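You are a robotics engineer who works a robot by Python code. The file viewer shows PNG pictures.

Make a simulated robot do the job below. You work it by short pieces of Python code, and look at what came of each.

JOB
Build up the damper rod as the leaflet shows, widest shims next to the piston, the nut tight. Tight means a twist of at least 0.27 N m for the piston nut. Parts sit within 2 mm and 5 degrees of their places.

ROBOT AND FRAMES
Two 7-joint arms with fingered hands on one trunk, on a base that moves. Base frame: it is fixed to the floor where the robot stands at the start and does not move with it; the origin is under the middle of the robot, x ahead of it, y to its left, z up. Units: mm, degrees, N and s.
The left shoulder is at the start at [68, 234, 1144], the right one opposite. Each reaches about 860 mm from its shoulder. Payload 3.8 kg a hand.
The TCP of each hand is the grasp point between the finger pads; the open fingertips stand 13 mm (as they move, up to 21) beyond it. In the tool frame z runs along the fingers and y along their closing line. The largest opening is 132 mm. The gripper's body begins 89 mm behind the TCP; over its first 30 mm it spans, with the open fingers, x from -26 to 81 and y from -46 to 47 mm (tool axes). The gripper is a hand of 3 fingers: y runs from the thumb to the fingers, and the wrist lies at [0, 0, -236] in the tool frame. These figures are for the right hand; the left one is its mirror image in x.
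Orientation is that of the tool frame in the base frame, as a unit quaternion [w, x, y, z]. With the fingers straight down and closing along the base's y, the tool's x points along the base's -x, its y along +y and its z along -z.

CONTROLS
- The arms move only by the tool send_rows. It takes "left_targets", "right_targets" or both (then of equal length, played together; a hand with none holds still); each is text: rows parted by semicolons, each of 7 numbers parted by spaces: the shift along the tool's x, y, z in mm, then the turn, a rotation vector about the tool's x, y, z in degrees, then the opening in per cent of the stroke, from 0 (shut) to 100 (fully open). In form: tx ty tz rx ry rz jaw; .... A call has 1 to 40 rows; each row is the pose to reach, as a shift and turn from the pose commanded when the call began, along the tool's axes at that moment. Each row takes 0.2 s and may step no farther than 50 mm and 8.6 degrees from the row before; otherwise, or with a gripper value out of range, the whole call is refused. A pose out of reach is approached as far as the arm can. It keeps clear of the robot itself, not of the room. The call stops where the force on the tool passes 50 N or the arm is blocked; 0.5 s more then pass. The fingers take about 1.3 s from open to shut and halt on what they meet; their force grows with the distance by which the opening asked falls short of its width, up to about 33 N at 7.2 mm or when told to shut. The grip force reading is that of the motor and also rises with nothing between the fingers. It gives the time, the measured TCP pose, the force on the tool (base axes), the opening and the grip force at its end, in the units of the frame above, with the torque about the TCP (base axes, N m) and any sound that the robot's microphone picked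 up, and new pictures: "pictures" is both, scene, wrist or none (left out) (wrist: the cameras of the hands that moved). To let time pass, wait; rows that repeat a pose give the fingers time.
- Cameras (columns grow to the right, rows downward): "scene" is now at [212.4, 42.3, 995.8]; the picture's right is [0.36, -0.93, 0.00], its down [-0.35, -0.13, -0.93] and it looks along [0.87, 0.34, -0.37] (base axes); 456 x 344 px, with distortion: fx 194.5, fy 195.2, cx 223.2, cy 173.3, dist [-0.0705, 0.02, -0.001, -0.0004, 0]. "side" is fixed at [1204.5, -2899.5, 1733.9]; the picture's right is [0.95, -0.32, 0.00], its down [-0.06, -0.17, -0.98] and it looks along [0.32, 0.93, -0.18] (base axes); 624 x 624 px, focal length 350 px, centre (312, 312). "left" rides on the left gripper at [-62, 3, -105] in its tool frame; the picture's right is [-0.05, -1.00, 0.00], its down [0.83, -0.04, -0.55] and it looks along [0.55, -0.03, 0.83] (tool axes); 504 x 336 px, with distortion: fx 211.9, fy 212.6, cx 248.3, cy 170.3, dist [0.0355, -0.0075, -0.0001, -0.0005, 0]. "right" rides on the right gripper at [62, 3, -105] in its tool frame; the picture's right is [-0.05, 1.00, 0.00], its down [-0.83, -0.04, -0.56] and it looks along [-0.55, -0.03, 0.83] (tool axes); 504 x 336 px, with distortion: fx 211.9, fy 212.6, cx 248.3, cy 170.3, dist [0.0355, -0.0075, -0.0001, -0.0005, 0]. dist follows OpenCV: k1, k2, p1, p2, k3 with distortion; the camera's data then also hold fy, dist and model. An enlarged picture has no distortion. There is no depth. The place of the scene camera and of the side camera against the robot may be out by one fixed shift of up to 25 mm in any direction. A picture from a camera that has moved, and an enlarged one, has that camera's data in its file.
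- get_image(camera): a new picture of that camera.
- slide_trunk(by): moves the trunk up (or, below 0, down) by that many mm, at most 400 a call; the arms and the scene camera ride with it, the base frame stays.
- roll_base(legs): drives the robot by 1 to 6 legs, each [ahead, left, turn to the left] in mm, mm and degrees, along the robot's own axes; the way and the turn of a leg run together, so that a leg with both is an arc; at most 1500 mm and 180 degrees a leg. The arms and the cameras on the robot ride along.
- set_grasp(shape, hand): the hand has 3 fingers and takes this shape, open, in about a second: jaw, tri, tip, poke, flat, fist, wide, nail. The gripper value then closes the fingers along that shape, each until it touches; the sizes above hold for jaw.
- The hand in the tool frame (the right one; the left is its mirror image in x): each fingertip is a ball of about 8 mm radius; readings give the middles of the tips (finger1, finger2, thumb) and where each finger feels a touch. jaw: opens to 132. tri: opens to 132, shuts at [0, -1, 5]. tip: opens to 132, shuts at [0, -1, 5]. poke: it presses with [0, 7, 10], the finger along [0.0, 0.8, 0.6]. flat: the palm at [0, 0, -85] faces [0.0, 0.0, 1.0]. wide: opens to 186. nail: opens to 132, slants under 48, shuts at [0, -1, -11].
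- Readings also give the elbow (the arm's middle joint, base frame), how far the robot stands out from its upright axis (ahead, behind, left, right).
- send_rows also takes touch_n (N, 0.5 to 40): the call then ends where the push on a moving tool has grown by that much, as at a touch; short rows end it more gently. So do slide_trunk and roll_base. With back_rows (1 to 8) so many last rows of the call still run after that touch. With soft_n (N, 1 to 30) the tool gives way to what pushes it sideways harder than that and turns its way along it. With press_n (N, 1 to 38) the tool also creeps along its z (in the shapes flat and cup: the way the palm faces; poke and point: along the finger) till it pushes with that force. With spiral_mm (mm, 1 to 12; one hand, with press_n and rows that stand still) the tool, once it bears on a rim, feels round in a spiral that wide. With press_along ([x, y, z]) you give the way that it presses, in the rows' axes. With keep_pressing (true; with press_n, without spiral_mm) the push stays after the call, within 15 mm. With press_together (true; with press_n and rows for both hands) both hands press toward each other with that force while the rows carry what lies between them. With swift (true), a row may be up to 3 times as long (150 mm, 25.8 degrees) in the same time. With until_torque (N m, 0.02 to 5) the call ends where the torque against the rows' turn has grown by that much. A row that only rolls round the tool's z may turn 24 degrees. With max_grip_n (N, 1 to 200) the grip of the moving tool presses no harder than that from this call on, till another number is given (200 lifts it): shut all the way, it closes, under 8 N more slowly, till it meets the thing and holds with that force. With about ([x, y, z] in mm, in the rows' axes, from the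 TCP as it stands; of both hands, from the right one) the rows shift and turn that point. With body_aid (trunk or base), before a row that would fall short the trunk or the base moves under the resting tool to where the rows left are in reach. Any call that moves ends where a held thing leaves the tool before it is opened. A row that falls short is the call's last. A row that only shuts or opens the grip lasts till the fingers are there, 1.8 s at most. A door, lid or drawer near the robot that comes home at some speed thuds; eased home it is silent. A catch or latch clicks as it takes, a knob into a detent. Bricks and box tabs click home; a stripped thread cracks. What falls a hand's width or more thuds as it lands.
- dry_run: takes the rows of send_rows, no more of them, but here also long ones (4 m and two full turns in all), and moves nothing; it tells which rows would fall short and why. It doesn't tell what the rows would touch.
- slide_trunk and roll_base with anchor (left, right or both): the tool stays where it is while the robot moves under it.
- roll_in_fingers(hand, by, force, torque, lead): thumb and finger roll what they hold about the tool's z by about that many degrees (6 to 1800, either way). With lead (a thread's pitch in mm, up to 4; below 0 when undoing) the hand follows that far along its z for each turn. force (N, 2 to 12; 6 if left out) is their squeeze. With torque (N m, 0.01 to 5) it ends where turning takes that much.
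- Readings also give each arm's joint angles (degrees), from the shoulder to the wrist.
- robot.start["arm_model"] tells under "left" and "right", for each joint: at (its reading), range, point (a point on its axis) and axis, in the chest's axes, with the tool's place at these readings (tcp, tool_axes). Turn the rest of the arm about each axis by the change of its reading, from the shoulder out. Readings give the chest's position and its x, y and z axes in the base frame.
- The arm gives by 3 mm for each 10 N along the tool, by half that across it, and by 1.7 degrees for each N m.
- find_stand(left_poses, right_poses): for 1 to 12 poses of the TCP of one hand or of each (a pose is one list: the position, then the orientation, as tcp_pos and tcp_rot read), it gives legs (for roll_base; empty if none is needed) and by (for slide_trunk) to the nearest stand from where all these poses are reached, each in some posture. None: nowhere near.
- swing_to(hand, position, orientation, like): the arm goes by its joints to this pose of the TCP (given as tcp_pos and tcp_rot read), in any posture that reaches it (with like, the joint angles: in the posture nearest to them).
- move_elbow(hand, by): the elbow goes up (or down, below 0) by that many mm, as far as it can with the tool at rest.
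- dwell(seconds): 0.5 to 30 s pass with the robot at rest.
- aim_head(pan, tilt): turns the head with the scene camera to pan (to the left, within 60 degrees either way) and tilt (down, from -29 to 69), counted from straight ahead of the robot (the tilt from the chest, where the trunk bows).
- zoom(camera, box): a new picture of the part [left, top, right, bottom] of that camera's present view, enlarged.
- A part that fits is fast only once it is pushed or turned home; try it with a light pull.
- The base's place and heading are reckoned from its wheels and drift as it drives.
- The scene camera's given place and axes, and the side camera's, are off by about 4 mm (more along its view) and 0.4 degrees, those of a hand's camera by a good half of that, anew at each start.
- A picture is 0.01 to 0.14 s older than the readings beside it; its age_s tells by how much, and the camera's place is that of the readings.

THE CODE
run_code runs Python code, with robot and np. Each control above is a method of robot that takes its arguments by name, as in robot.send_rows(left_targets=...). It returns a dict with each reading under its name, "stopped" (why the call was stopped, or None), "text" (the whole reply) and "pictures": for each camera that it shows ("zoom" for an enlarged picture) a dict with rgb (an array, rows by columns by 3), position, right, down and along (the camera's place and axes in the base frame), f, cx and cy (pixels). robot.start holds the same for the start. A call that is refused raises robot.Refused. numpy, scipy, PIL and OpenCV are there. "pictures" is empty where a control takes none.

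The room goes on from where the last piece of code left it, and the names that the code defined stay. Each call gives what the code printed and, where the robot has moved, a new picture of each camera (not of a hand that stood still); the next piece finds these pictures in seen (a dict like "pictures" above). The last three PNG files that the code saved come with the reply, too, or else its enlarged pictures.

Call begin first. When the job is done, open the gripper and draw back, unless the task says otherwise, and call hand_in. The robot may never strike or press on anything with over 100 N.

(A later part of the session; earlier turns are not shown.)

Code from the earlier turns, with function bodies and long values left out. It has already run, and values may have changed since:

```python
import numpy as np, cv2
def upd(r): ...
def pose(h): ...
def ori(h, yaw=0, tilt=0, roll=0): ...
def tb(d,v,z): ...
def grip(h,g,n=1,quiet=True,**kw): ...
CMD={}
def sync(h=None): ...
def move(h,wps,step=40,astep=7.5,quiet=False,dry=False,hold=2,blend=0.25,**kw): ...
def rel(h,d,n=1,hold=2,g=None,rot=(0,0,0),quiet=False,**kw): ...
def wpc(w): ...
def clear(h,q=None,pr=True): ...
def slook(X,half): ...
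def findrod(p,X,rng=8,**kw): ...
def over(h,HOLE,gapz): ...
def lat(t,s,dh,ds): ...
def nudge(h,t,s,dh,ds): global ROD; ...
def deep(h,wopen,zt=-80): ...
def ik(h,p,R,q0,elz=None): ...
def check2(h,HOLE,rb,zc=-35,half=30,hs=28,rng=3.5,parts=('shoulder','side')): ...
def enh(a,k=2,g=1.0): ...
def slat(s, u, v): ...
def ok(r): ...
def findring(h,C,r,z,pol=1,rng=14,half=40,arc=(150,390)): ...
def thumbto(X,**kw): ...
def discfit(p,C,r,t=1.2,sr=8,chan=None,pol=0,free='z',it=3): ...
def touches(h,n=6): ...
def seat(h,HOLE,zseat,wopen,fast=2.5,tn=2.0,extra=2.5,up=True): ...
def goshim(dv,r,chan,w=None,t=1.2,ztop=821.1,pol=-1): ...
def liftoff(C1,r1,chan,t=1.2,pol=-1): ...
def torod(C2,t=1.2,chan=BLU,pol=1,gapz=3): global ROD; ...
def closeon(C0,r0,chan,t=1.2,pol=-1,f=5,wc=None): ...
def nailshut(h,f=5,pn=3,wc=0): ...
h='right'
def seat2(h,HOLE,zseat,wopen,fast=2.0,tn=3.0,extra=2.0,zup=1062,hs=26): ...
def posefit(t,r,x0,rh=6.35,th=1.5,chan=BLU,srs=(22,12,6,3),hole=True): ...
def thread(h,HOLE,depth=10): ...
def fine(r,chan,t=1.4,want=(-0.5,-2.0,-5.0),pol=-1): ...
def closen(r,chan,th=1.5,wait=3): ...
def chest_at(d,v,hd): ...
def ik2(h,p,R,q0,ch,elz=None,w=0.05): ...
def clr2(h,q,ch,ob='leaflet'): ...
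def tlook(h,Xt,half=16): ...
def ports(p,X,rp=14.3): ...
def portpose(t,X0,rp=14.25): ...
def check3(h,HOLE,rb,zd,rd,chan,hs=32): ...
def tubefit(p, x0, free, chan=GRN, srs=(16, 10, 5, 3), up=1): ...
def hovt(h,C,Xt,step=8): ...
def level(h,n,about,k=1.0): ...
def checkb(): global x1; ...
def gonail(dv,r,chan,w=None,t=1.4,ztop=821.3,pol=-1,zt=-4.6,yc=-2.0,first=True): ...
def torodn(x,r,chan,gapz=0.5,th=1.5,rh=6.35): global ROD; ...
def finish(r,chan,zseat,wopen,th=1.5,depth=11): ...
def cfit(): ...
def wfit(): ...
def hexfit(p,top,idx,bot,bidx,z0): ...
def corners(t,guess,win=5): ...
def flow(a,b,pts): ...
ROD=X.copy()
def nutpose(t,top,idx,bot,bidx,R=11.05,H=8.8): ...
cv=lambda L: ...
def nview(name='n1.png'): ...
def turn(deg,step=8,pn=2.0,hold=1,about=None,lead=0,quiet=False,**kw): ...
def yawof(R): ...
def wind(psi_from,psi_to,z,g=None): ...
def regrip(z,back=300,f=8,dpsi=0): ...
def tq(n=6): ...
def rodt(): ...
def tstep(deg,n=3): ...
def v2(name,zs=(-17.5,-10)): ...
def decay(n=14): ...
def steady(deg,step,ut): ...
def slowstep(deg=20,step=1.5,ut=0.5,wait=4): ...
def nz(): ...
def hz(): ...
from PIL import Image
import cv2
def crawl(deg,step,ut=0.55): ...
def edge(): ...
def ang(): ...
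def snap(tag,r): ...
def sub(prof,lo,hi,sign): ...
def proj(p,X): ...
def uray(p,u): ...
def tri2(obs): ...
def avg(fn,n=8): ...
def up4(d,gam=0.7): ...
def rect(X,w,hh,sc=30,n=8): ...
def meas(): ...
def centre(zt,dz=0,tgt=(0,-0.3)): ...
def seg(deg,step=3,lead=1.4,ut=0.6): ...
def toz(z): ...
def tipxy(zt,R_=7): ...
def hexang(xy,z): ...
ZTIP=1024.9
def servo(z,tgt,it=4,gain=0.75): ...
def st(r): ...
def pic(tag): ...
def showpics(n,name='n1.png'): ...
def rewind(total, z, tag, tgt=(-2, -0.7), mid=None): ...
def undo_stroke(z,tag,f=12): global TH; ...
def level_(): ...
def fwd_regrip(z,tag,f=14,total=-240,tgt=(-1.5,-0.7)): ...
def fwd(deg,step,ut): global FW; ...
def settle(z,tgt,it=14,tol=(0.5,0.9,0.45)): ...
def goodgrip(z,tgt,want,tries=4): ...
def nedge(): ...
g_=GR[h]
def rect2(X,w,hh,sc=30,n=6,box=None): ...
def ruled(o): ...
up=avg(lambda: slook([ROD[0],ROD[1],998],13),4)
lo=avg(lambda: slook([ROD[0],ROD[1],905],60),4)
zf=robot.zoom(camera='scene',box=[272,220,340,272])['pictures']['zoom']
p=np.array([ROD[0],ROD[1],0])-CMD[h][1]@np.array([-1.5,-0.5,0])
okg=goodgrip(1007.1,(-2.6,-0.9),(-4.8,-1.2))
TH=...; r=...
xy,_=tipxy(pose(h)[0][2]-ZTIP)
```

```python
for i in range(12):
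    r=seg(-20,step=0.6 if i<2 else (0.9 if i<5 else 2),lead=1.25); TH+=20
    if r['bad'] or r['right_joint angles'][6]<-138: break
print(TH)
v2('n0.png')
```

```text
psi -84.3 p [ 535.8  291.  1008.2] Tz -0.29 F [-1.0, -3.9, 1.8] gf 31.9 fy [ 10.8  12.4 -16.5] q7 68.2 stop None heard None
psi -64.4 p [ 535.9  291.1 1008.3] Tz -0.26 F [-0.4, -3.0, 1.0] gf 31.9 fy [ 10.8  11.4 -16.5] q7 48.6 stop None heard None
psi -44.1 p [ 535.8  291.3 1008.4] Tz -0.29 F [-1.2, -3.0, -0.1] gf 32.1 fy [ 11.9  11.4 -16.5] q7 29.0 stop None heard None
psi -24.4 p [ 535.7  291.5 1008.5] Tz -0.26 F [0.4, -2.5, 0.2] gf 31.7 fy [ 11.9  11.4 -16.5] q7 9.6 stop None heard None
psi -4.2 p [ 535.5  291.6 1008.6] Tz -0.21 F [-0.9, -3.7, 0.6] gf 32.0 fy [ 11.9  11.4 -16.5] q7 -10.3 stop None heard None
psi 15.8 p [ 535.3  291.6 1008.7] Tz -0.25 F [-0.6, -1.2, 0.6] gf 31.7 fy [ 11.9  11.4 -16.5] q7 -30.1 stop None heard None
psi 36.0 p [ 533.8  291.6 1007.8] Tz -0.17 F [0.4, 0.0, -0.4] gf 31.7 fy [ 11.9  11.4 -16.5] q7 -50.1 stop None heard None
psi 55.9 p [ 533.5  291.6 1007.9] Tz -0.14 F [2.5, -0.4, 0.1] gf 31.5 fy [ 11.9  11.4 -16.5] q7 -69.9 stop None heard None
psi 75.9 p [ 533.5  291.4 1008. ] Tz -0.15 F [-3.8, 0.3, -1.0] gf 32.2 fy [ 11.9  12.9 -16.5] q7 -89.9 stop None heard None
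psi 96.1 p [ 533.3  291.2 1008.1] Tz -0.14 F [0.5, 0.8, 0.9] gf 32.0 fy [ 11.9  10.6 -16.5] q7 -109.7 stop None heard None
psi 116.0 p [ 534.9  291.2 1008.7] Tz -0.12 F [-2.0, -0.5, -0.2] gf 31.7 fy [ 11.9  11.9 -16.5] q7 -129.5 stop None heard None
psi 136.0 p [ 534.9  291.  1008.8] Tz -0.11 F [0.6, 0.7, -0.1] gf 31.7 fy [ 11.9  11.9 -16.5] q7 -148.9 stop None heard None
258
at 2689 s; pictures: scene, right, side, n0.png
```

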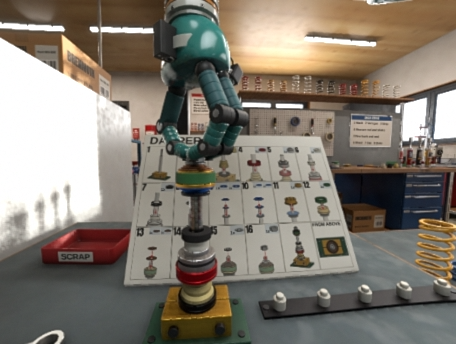

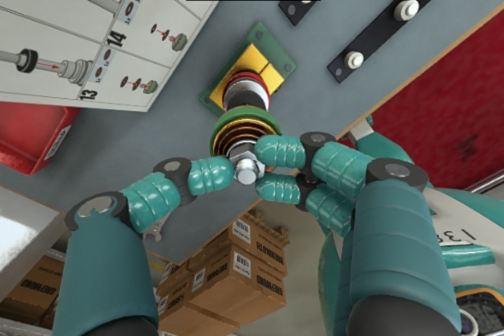

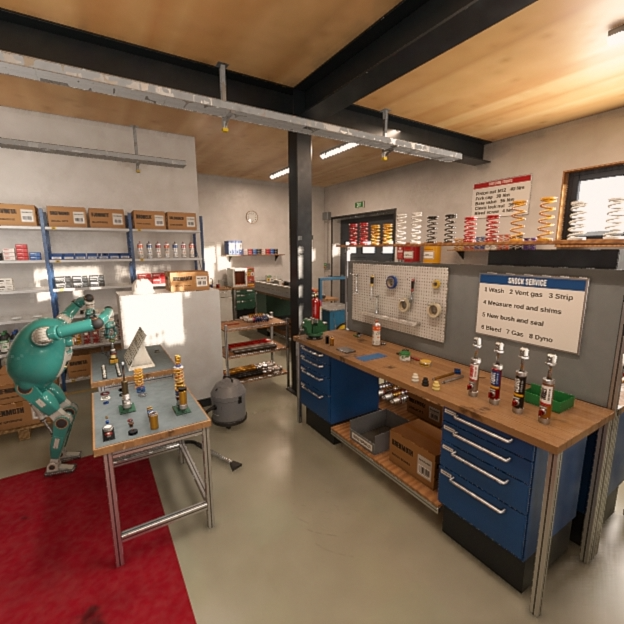

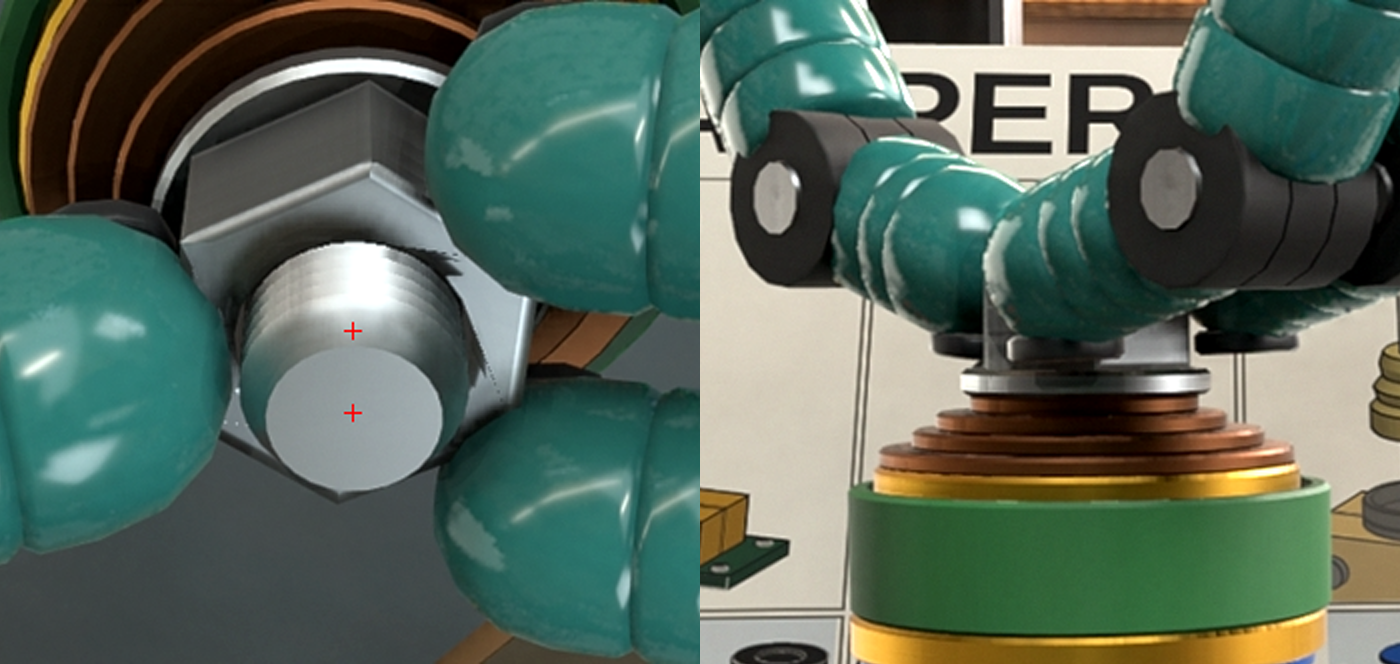

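```python
def align(z,prot):
    xy,q=tipxy(pose(h)[0][2]-ZTIP); a=hexang(xy,pose(h)[0][2]-ZTIP+prot)
    if abs(a[1])>1.5: turn(a[1],step=8,pn=0,hold=1,touch_n=5,quiet=True); sync(h)
    return a
def undo2(prot,f=12,n=4):
    global TH
    z=1015.5-prot
    grip(h,wpc(32),n=4); sync(h); rel(h,[0,0,2],n=2,quiet=True); level_()
    psi=yawof(pose(h)[1]); turn(psi,step=8,pn=0,hold=2,touch_n=5,quiet=True); pic(f'{TH} back')
    turn(240-psi,step=8,pn=0,hold=2,touch_n=5,quiet=True); level_()
    settle(z+0.3,(-2,-0.7),tol=(0.9,1.2,0.8)); a=align(z,prot); TH-=a[1]; print('hex',a)
    settle(z,(-2,-0.7),tol=(0.7,1.0,0.6))
    r=grip(h,0,n=4,max_grip_n=8); r=grip(h,0,n=5,max_grip_n=f); r=upd(robot.dwell(seconds=1)); sync(h); st(r)
    for i in range(n):
        r=seg(-60,step=5,lead=1.25); TH+=60
        if r['bad'] or r['right_joint angles'][6]<-138: break
    return r
for k in range(3):
    r=undo2(8.3-TH/288.,f=20 if k==0 else 12)
    if r['bad']: break
print(TH); showpics(2); v2('n0.png')
```

```text
settled 3 [-1.9  -0.55] 115 [ 534.   292.1 1008.1]
hex (95, 7.0, 0)
settled 0 [-1.75 -0.55] 111 [ 533.9  292.1 1008.1]
19.8 [1.48, -0.1, 0.53] [0.01, -0.06, -0.01] [[6.6, 6.4, -4.8], [-7.1, 6.9, -4.3], [-1.2, -10.1, -8.0]] [[12.2, 11.5, -9.9], [-12.4, 12.1, -9.5], [0.2, -16.3, -12.6]] [ 534.4  291.9 1008.3]
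psi -50.5 p [ 534.3  292.2 1008.5] Tz -0.03 F [-0.7, -0.4, 0.6] gf 20.2 fy [ 11.5  12.1 -16.3] q7 35.2 stop None heard None
psi 9.3 p [ 534.1  291.9 1009.8] Tz -0.06 F [0.2, 0.8, 2.1] gf 19.6 fy [ 11.2  12.1 -16.3] q7 -23.5 stop None heard None
psi 69.4 p [ 533.8  291.4 1009.9] Tz -0.02 F [-0.1, -0.5, 0.9] gf 20.1 fy [ 11.2  12.1 -16.5] q7 -82.9 stop None heard None
psi 129.3 p [ 534.3  289.9 1010.3] Tz -0.05 F [0.7, -2.3, 0.4] gf 19.6 fy [ 11.2  12.1 -16.5] q7 -142.3 stop None heard None
settled 1 [-1.9  -1.15] 94 [ 534.8  290.6 1009.5]
hex (102, 1.5, -0.5)
settled 2 [-1.6  -0.55] 93 [ 533.2  290.  1009.3]
11.8 [1.03, -0.1, 0.85] [0.0, -0.05, 0.02] [[6.6, 8.1, -5.5], [-6.6, 7.1, -5.6], [0.6, -10.3, -9.8]] [[12.3, 12.8, -12.0], [-12.4, 11.3, -9.9], [-0.6, -16.0, -12.5]] [ 533.5  290.  1009.4]
psi -50.7 p [ 535.7  291.2 1009.9] Tz 0.02 F [2.3, 0.6, 2.2] gf 12.3 fy [ 11.6  10.6 -16. ] q7 35.6 stop None heard None
psi 9.5 p [ 534.8  291.1 1011.1] Tz -0.02 F [0.5, 1.9, 0.9] gf 12.2 fy [ 11.7  10.6 -16. ] q7 -23.8 stop None heard None
psi 69.4 p [ 533.7  290.5 1009.2] Tz -0.02 F [0.0, 2.5, 3.0] gf 12.3 fy [ 11.5  10.6 -16.5] q7 -82.8 stop None heard None
psi 129.5 p [ 534.5  288.4 1010.4] Tz -0.01 F [-0.1, 0.4, 0.3] gf 12.1 fy [ 11.5  11.3 -17.5] q7 -142.3 stop None heard None
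settled 2 [-1.75 -0.85] 84 [ 535.   291.6 1010.3]
hex (105, 2.0, -0.5)
settled 3 [-1.6  -0.85] 82 [ 535.5  290.7 1009.3]
11.6 [0.81, -0.41, 0.21] [0.01, -0.02, 0.0] [[7.6, 7.2, -4.9], [-7.2, 7.7, -4.5], [0.5, -9.8, -10.1]] [[12.1, 11.8, -10.6], [-11.6, 11.9, -10.7], [0.0, -15.7, -12.1]] [ 535.7  290.6 1009.4]
psi -52.5 p [ 535.3  291.2 1013.9] Tz -0.03 F [-0.3, -1.7, 3.2] gf 12.1 fy [ 11.3  11.9 -15.7] q7 37.3 stop None heard None
psi 7.4 p [ 534.3  291.5 1013.5] Tz -0.03 F [-0.4, -1.4, 4.1] gf 12.9 fy [ 10.7  10.7 -15.7] q7 -21.6 stop None heard None
psi 67.6 p [ 535.   290.2 1014.5] Tz 0.01 F [-1.0, -3.1, 4.7] gf 11.9 fy [ 10.7  10.7 -15.7] q7 -81.6 stop None heard None
psi 127.4 p [ 534.9  289.5 1013.8] Tz -0.05 F [-0.3, -3.7, 4.8] gf 12.1 fy [ 12.6  12.7 -15.7] q7 -141.1 stop None heard None
967.5
at 2789 s; pictures: scene, right, side, n1.png, n0.png
```

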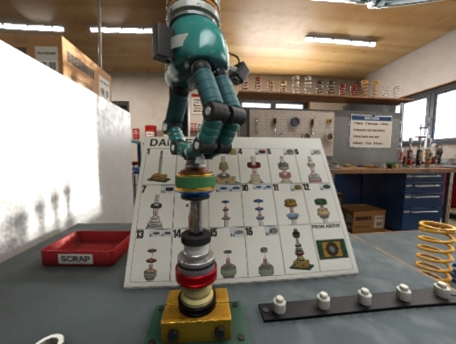

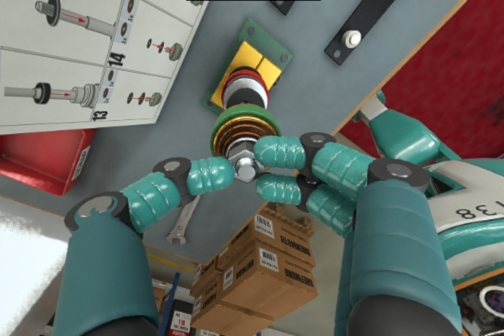

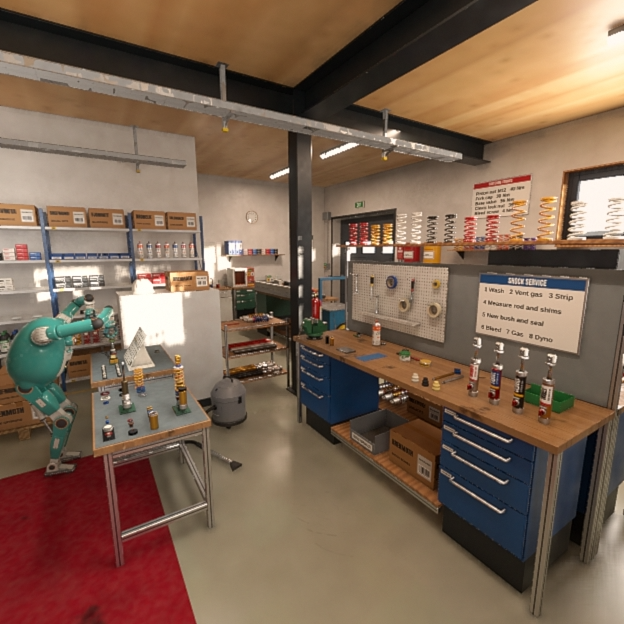

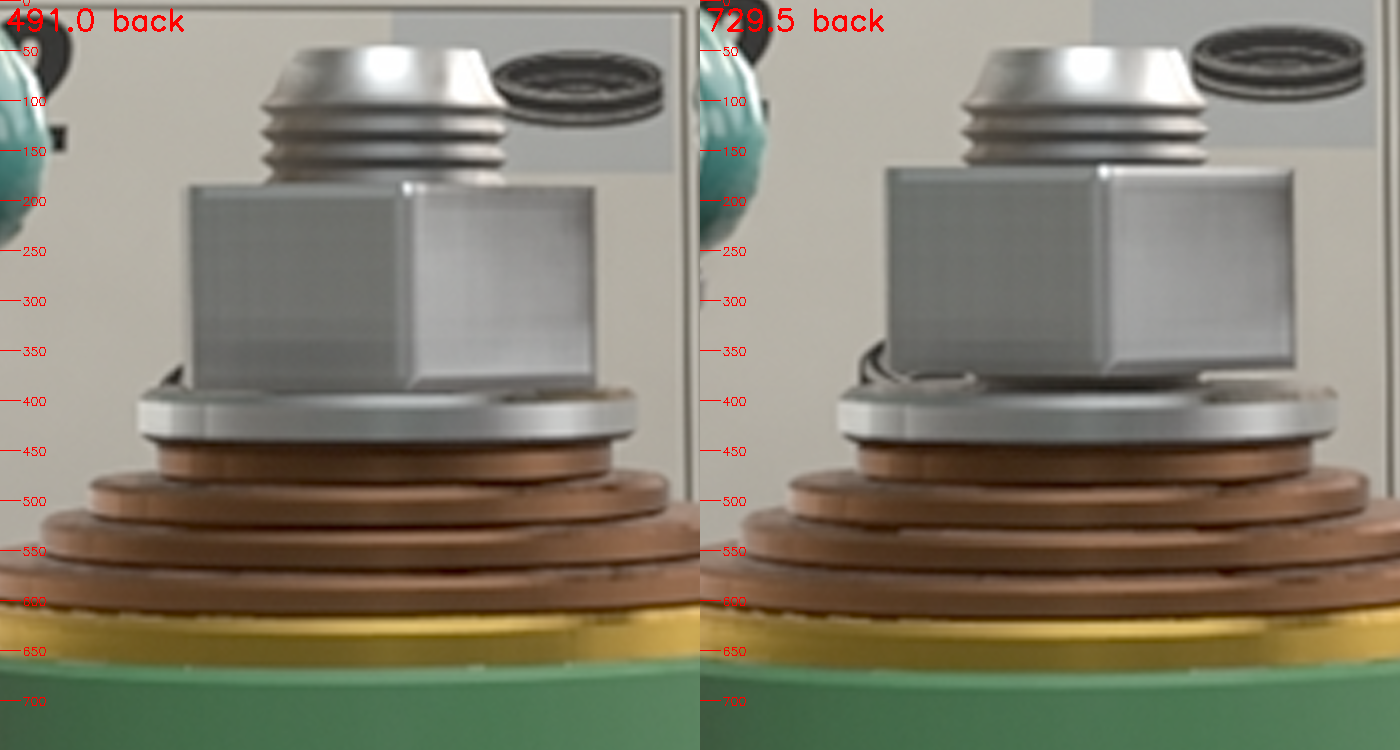

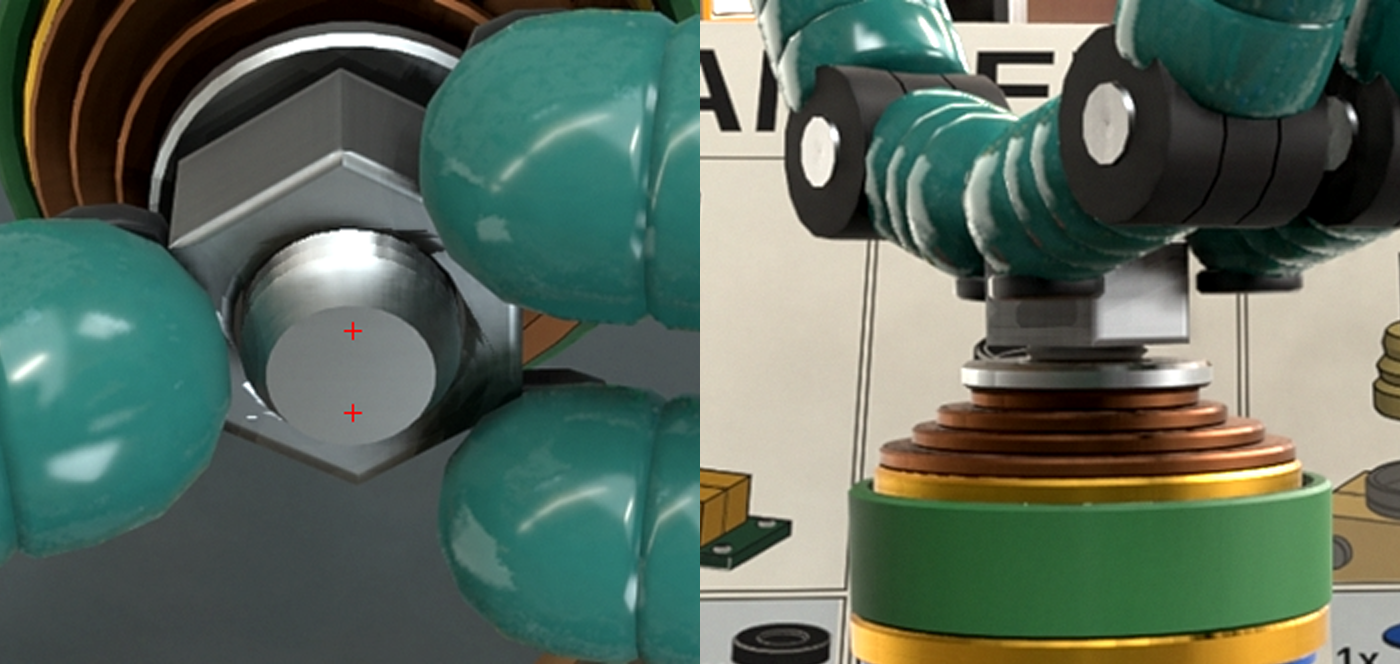

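```python
for k in range(2):
    r=undo2(8.38-TH/288.,f=12)
    if r['bad']: break
print(TH)
grip(h,wpc(32),n=4); sync(h); rel(h,[0,0,2],n=2,quiet=True); level_()
psi=yawof(pose(h)[1]); turn(psi,step=8,pn=0,hold=2,touch_n=5,quiet=True); pic(f'{TH} back')
turn(240-psi,step=8,pn=0,hold=2,touch_n=5,quiet=True); level_()
settle(1012,(-1.7,-0.7),tol=(0.9,1.2,0.8)); print(align(1012,3.3)); settle(1011.5,(-1.7,-0.7),tol=(0.45,0.8,0.6))
showpics(2); v2('n0.png')
```

```text
settled 2 [-1.15 -0.55] 82 [ 534.1  289.6 1011.2]
hex (103, 0.5, -1)
settled 2 [-1.6 -1. ] 82 [ 534.8  290.6 1010. ]
8.3 [0.58, -0.98, 0.16] [0.03, 0.01, -0.03] [[6.3, 7.5, -4.2], [-7.8, 6.6, -5.3], [0.2, -9.2, -9.9]] [[11.6, 12.1, -10.4], [-12.8, 12.1, -10.2], [0.4, -16.4, -11.6]] [ 535.   290.3 1010. ]
psi -52.9 p [ 534.9  290.5 1011.8] Tz -0.03 F [0.8, -0.6, 0.5] gf 8.6 fy [ 10.7  12.1 -16.4] q7 38.0 stop None heard None
psi 7.6 p [ 534.8  292.7 1012.6] Tz 0.02 F [-2.2, -0.8, 3.0] gf 12.5 fy [ 10.7  11.  -16.4] q7 -21.4 stop None heard None
psi 67.4 p [ 534.4  291.6 1012.6] Tz -0.03 F [-1.0, 0.2, 3.0] gf 12.3 fy [ 10.7  11.  -16.5] q7 -80.7 stop None heard None
psi 127.5 p [ 534.3  290.7 1012.9] Tz -0.06 F [-2.1, -2.1, 3.8] gf 11.9 fy [ 11.9  12.8 -16. ] q7 -140.6 stop None heard None
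settled 1 [-1.3 -1.3] 90 [ 536.2  290.5 1011.8]
hex (104, 1.5, -1)
settled 0 [-1.45 -1.3 ] 88 [ 536.2  290.5 1011.8]
8.3 [0.01, 0.38, 0.58] [-0.01, -0.02, -0.03] [[7.1, 7.3, -5.5], [-7.1, 6.7, -4.3], [0.2, -10.0, -10.3]] [[11.8, 11.8, -11.4], [-12.0, 12.8, -11.0], [-1.1, -15.6, -12.3]] [ 536.2  290.6 1012. ]
psi -52.4 p [ 535.7  291.2 1013.4] Tz -0.01 F [0.2, 0.0, -0.3] gf 8.4 fy [ 11.8  12.8 -15.6] q7 38.2 stop None heard None
psi 7.3 p [ 535.2  291.5 1013.6] Tz -0.03 F [0.4, -0.1, 0.4] gf 8.4 fy [ 11.8  12.8 -15.6] q7 -21.2 stop None heard None
psi 67.3 p [ 535.4  290.4 1013.6] Tz -0.05 F [0.2, 0.5, -0.1] gf 8.4 fy [ 11.8  12.8 -15.6] q7 -80.7 stop None heard None
psi 127.5 p [ 535.8  289.9 1014. ] Tz -0.01 F [0.9, -0.4, -0.1] gf 7.8 fy [ 11.8  12.8 -15.6] q7 -140.6 stop None heard None
1445.5
settled 3 [-1.75 -0.1 ] 90 [ 534.5  290.  1012.3]
(107, 1.5, -0.5)
settled 1 [-2.05 -0.1 ] 87 [ 534.6  291.5 1011.7]
at 2871 s; pictures: scene, right, side, n1.png, n0.png
```

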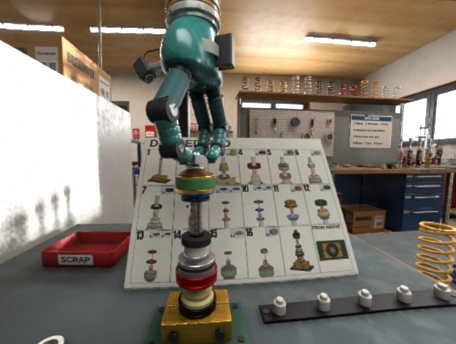

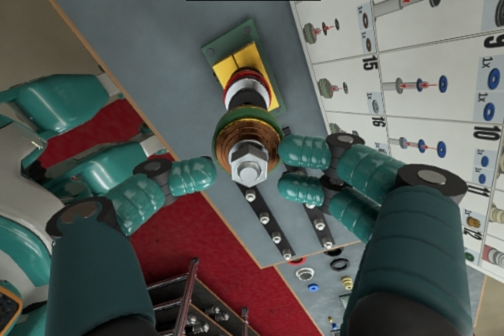

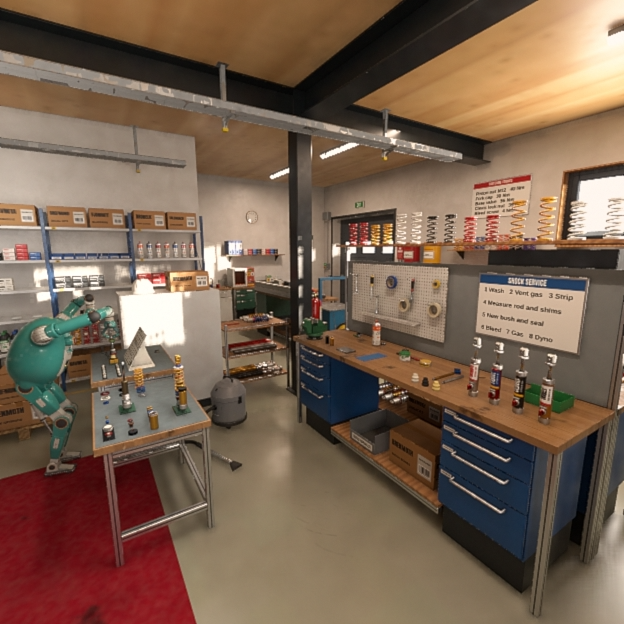

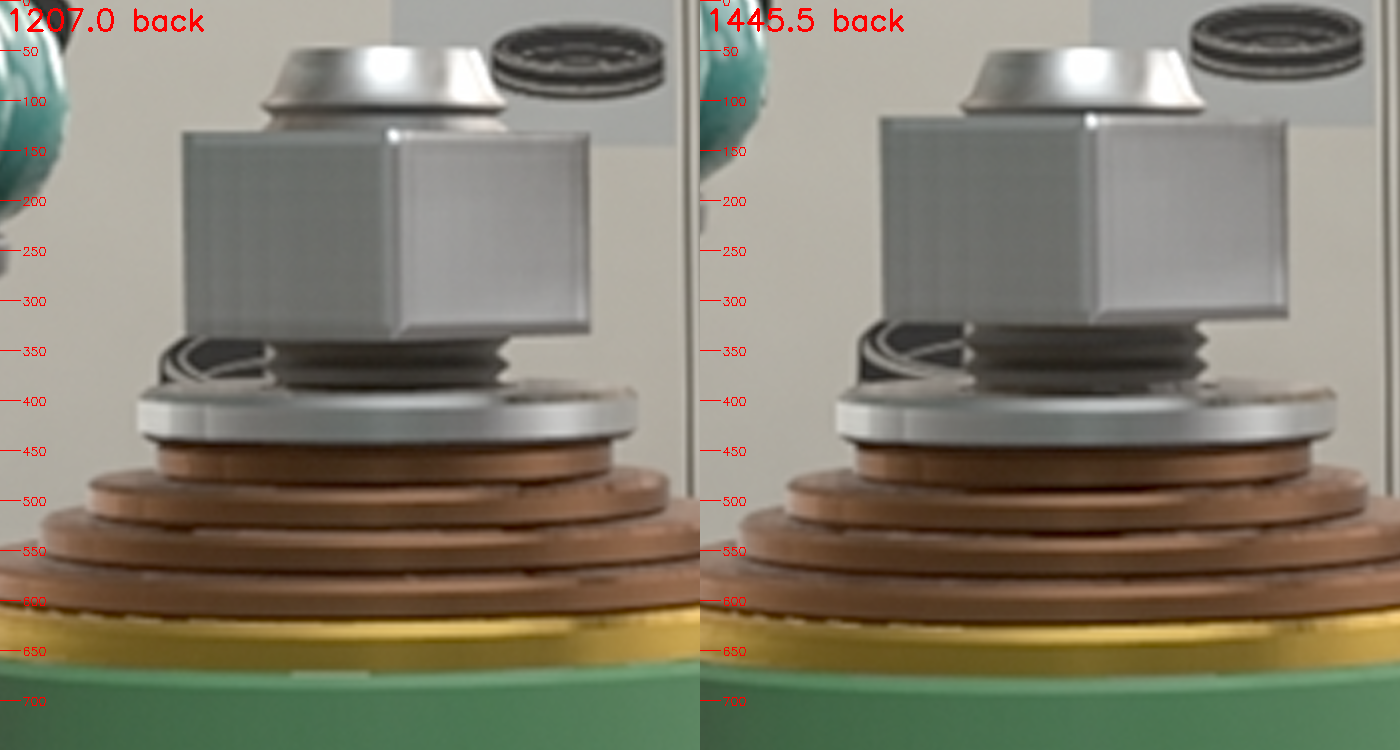

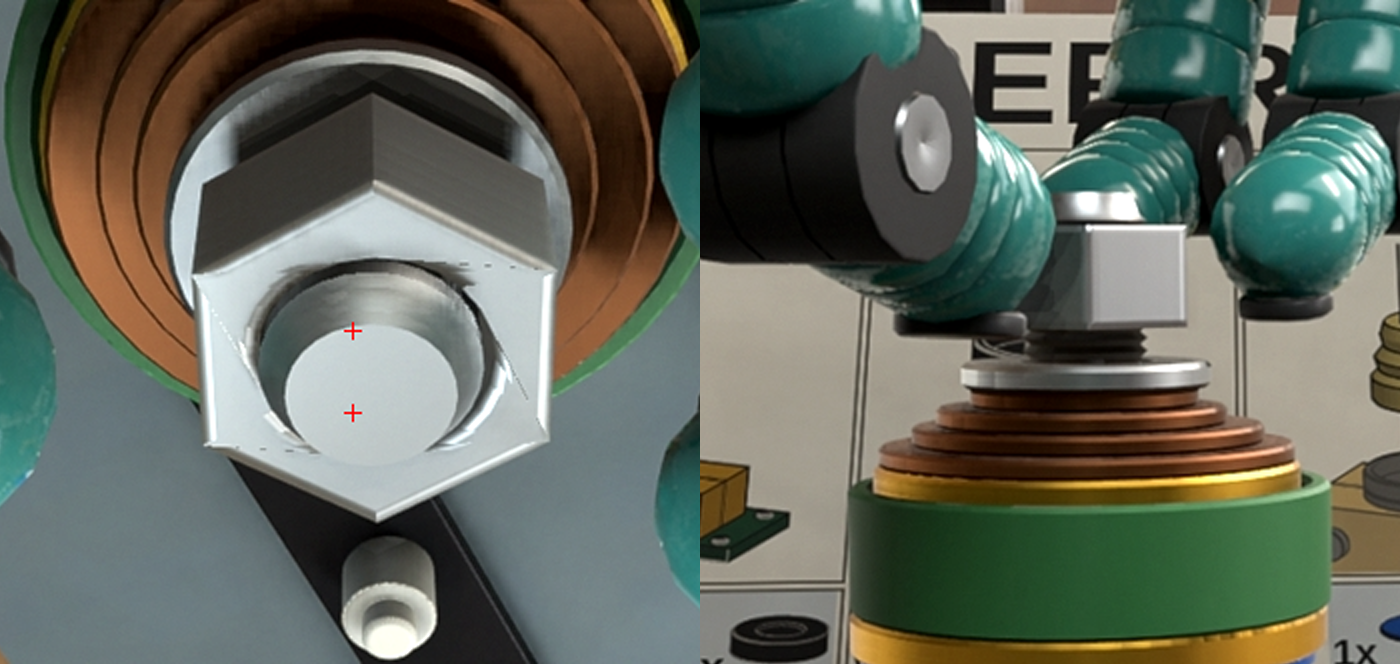

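```python
r=grip(h,0,n=4,max_grip_n=8); r=grip(h,0,n=5,max_grip_n=12); r=upd(robot.dwell(seconds=2)); sync(h); st(r)
FR=[nz()]
r=seg(-60,step=4,lead=1.25)
r=seg(-50,step=4,lead=20); r=upd(robot.dwell(seconds=1)); st(r); FR.append(nz())
r=seg(-130,step=6,lead=3); r=upd(robot.dwell(seconds=1)); st(r); FR.append(nz())
Image.fromarray(np.hstack([enh(a,2)[80:430,300:660] for a in FR]).astype(np.uint8)).save('n2.png')
v2('n0.png')
```

```text
11.7 [1.07, -0.02, 0.1] [-0.04, 0.03, -0.01] [[7.3, 7.1, -6.4], [-7.3, 7.0, -5.3], [-1.4, -9.3, -9.5]] [[12.0, 11.9, -9.8], [-11.0, 12.0, -11.1], [0.3, -15.7, -11.7]] [ 534.4  291.6 1012.4]
psi -52.8 p [ 534.3  290.6 1011.7] Tz -0.01 F [0.1, -0.3, 0.5] gf 11.8 fy [ 11.3  12.  -15.7] q7 38.6 stop None heard None
psi -2.7 p [ 534.8  290.4 1014.5] Tz -0.01 F [0.4, 0.5, -0.3] gf 11.8 fy [ 11.3  12.  -16. ] q7 -11.1 stop None heard None
11.6 [0.04, 0.28, 0.09] [0.01, 0.0, 0.01] [[6.7, 7.4, -5.3], [-7.4, 8.0, -4.6], [-0.2, -10.5, -11.5]] [[11.2, 11.3, -10.8], [-11.0, 12.0, -11.1], [-0.1, -16.0, -11.2]] [ 534.8  290.4 1014.7]
psi 127.3 p [ 534.2  289.4 1016.2] Tz 0.02 F [-1.4, 1.0, -0.1] gf 11.7 fy [ 11.  12. -16.] q7 -140.5 stop None heard None
12.2 [0.32, 0.43, 0.08] [-0.01, -0.01, 0.0] [[7.1, 6.6, -5.3], [-7.1, 7.0, -5.1], [-0.4, -10.6, -10.6]] [[11.8, 11.0, -10.6], [-11.0, 12.0, -11.1], [-0.1, -16.0, -11.2]] [ 534.2  289.4 1016.3]
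at 2888 s; pictures: scene, right, side, n2.png, n0.png
```

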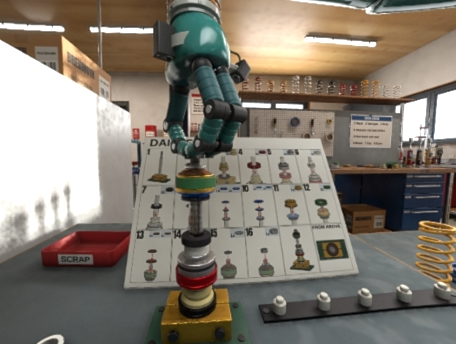

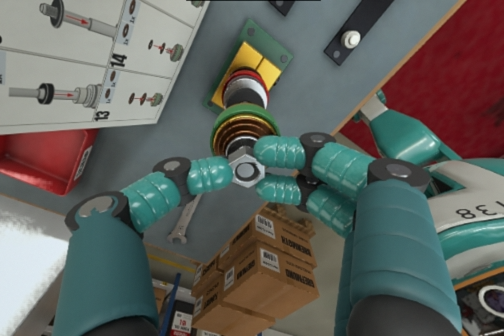

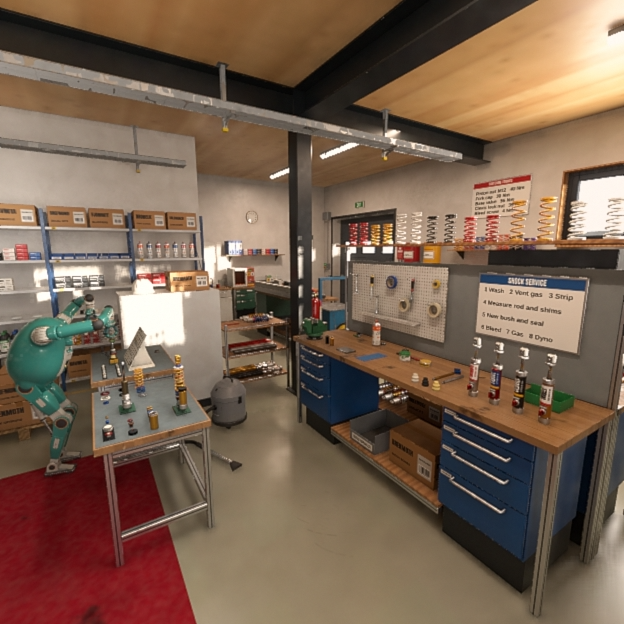

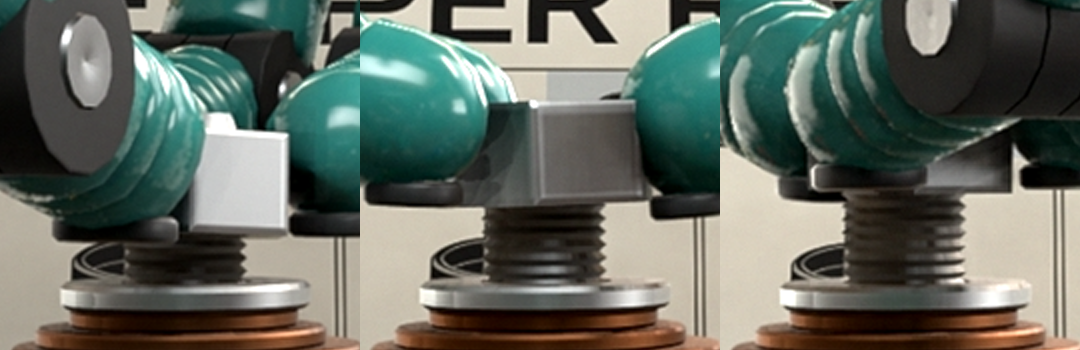

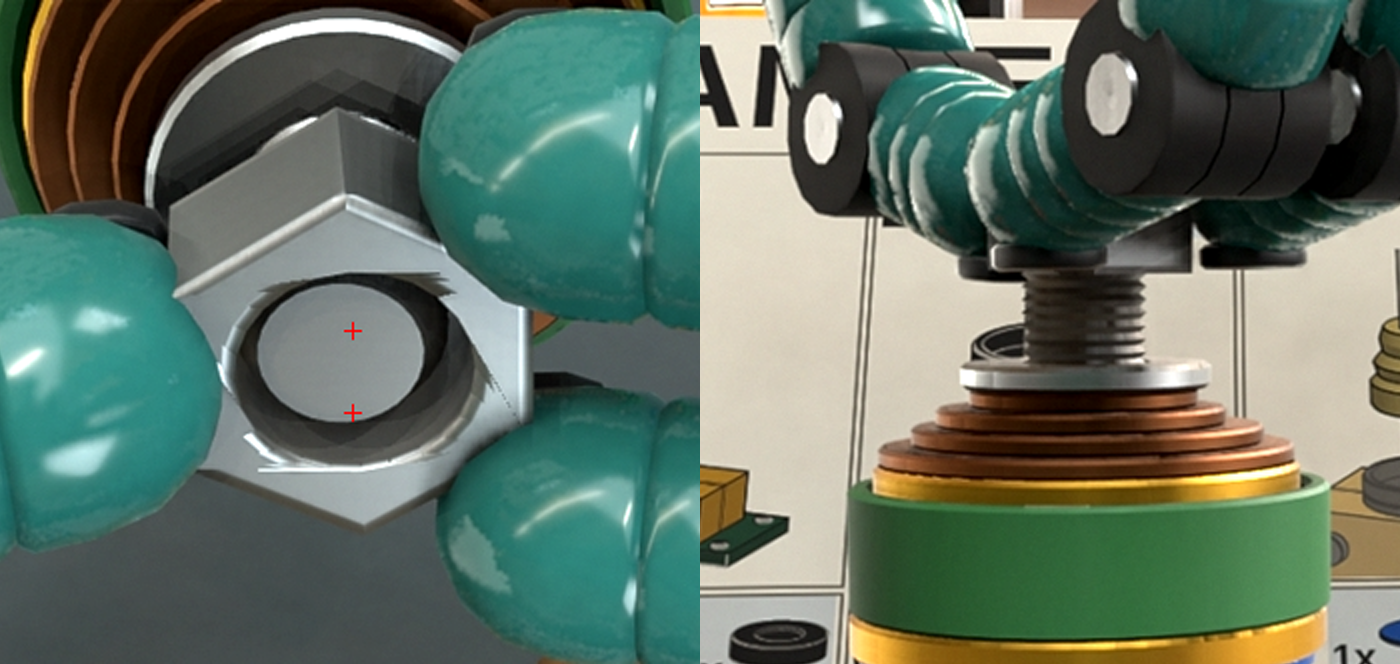

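```python
def sweep(n,deg,dz):
    FR=[]
    for i in range(n):
        r=seg(deg,step=4,lead=dz*360/deg,ut=0.15); r2=upd(robot.dwell(seconds=1)); print('     meanF',r2['right_mean force'],r2.get('heard')); FR.append(nz())
        if r['stopped']: break
    return FR
FR=sweep(5,50,0.55)
Image.fromarray(np.hstack([enh(a,2)[80:430,340:620] for a in FR]).astype(np.uint8)).save('n2.png')
v2('n0.png')
```

```text
psi 77.5 p [ 533.8  289.1 1016. ] Tz -0.04 F [-0.3, -0.1, 0.9] gf 11.5 fy [ 12.4  12.  -16.1] q7 -91.0 stop None heard None
     meanF [0.12, -0.25, -0.02] None
psi 27.3 p [ 533.7  289.5 1015.6] Tz 0.01 F [0.0, 0.3, -0.8] gf 11.9 fy [ 12.4  12.  -16.1] q7 -41.0 stop None heard None
     meanF [-0.15, 0.3, -0.43] None
psi -22.4 p [ 534.3  290.  1015.5] Tz -0.01 F [-0.5, -0.1, -0.5] gf 11.8 fy [ 12.4  12.  -15.4] q7 8.6 stop None heard None
     meanF [-0.09, 0.13, -0.25] None
psi -72.5 p [ 534.   290.6 1013.9] Tz -0.01 F [-0.1, 1.1, 0.7] gf 12.2 fy [ 12.4  12.  -15.4] q7 58.2 stop None heard None
     meanF [-0.23, 2.19, -0.21] None
psi -122.7 p [ 533.9  290.4 1013.4] Tz 0.0 F [-0.7, 0.3, -0.2] gf 12.0 fy [ 12.4  12.  -15.4] q7 107.8 stop None heard None
     meanF [0.25, 0.28, 0.17] None
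at 2907 s; pictures: scene, right, side, n2.png, n0.png
```

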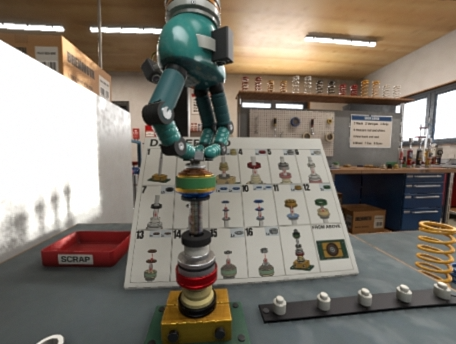

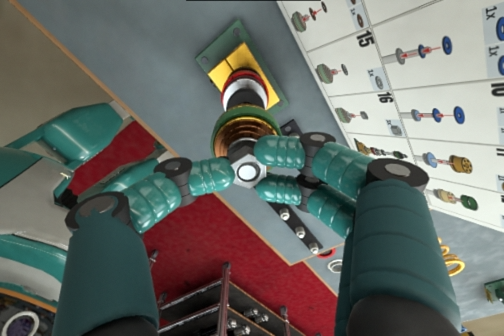

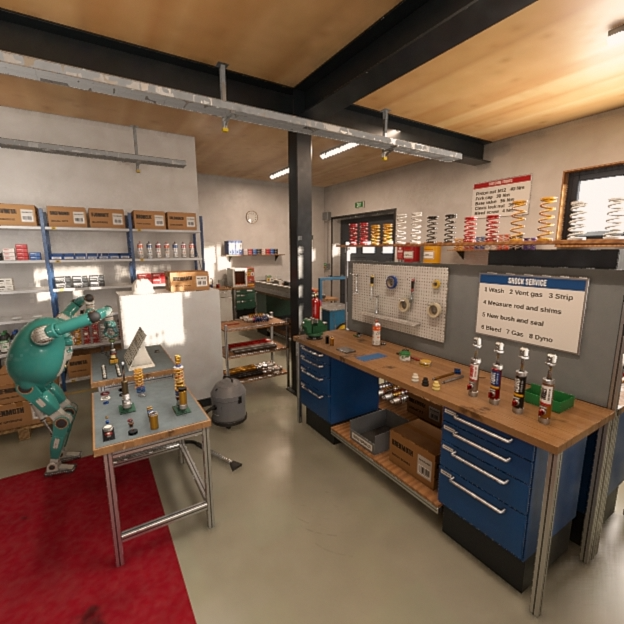

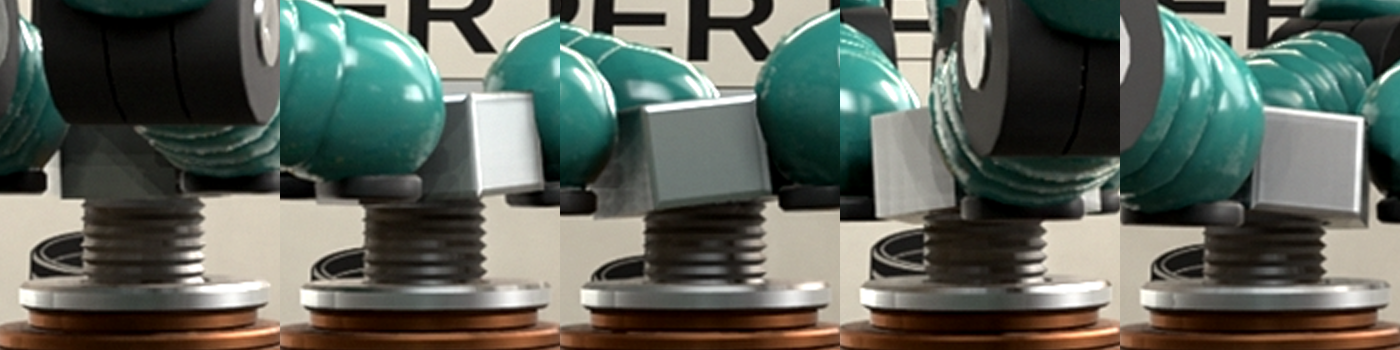

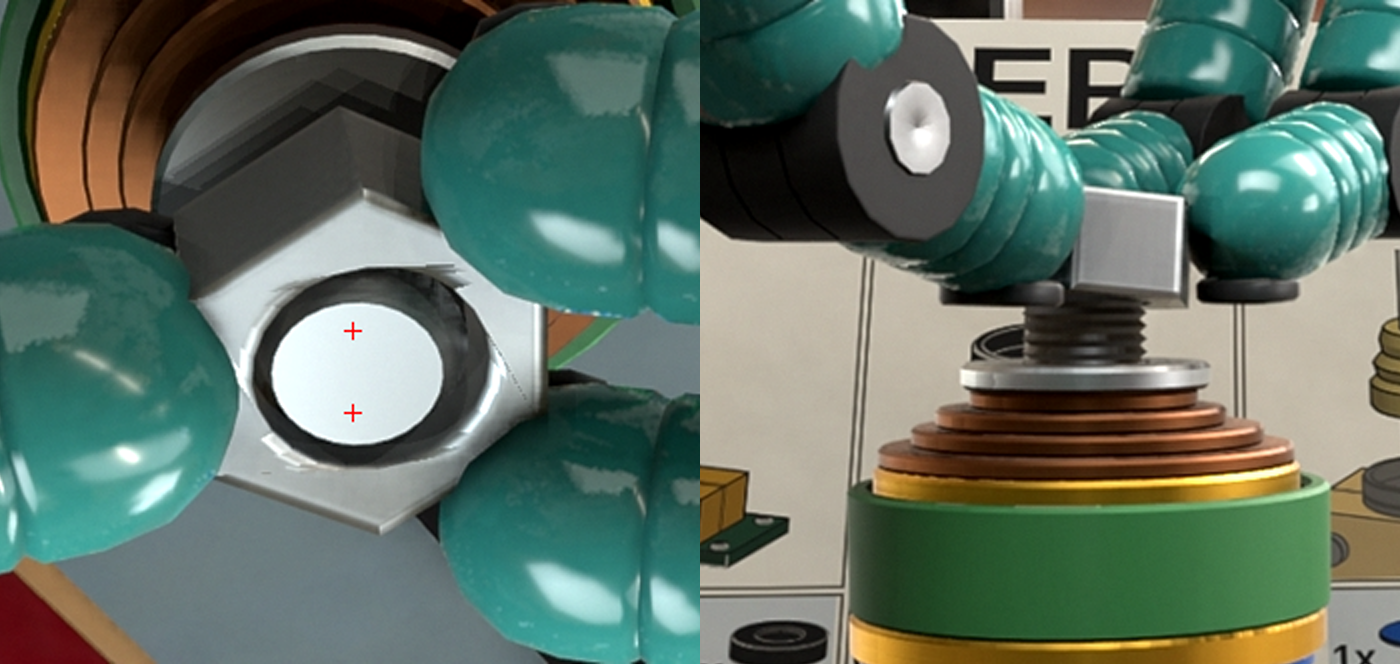

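```python
r=rel(h,[0,0,-2.0],n=4,quiet=True); sync(h); r=upd(robot.dwell(seconds=1)); st(r); FR=[nz()]
r=grip(h,wpc(32),n=4); sync(h); r=upd(robot.dwell(seconds=1)); print(r.get('heard')); FR.append(nz())
level_(); turn(yawof(pose(h)[1]),step=8,pn=0,hold=2,touch_n=5,quiet=True); level_()
settle(1012.5,(-1.7,-0.7),tol=(0.9,1.2,0.8)); print(align(1012,3.3)); settle(1012.3,(-1.7,-0.7),tol=(0.45,0.7,0.5))
FR.append(nz())
r=grip(h,0,n=6,max_grip_n=5); r=upd(robot.dwell(seconds=2)); sync(h); st(r); FR.append(nz())
Image.fromarray(np.hstack([enh(a,2)[80:430,310:650] for a in FR]).astype(np.uint8)).save('n2.png')
v2('n0.png'); print(yawof(pose(h)[1]))
```

```text
11.9 [-1.69, 2.16, 0.23] [0.0, -0.04, 0.0] [[7.3, 6.5, -5.6], [-7.4, 7.0, -5.9], [-0.5, -9.1, -11.3]] [[11.5, 12.4, -9.8], [-11.0, 12.0, -11.1], [0.0, -15.4, -12.8]] [ 534.7  289.9 1010.7]
None
settled 2 [-1.75  0.05] 79 [ 535.6  289.1 1012.3]
(79, 3.0, 0)
settled 1 [-1.75 -0.4 ] 72 [ 535.6  289.5 1012.7]
3.2 [-0.28, 0.53, 0.12] [0.01, -0.01, 0.0] [[5.8, 9.1, -7.5], [-6.2, 7.7, -8.3], [0.4, -8.6, -9.9]] [[12.3, 13.1, -10.4], [-11.9, 12.7, -10.9], [0.6, -17.5, -11.6]] [ 535.5  289.6 1012.6]
-3.0468870514737834
at 2928 s; pictures: scene, right, side, n2.png, n0.png
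```

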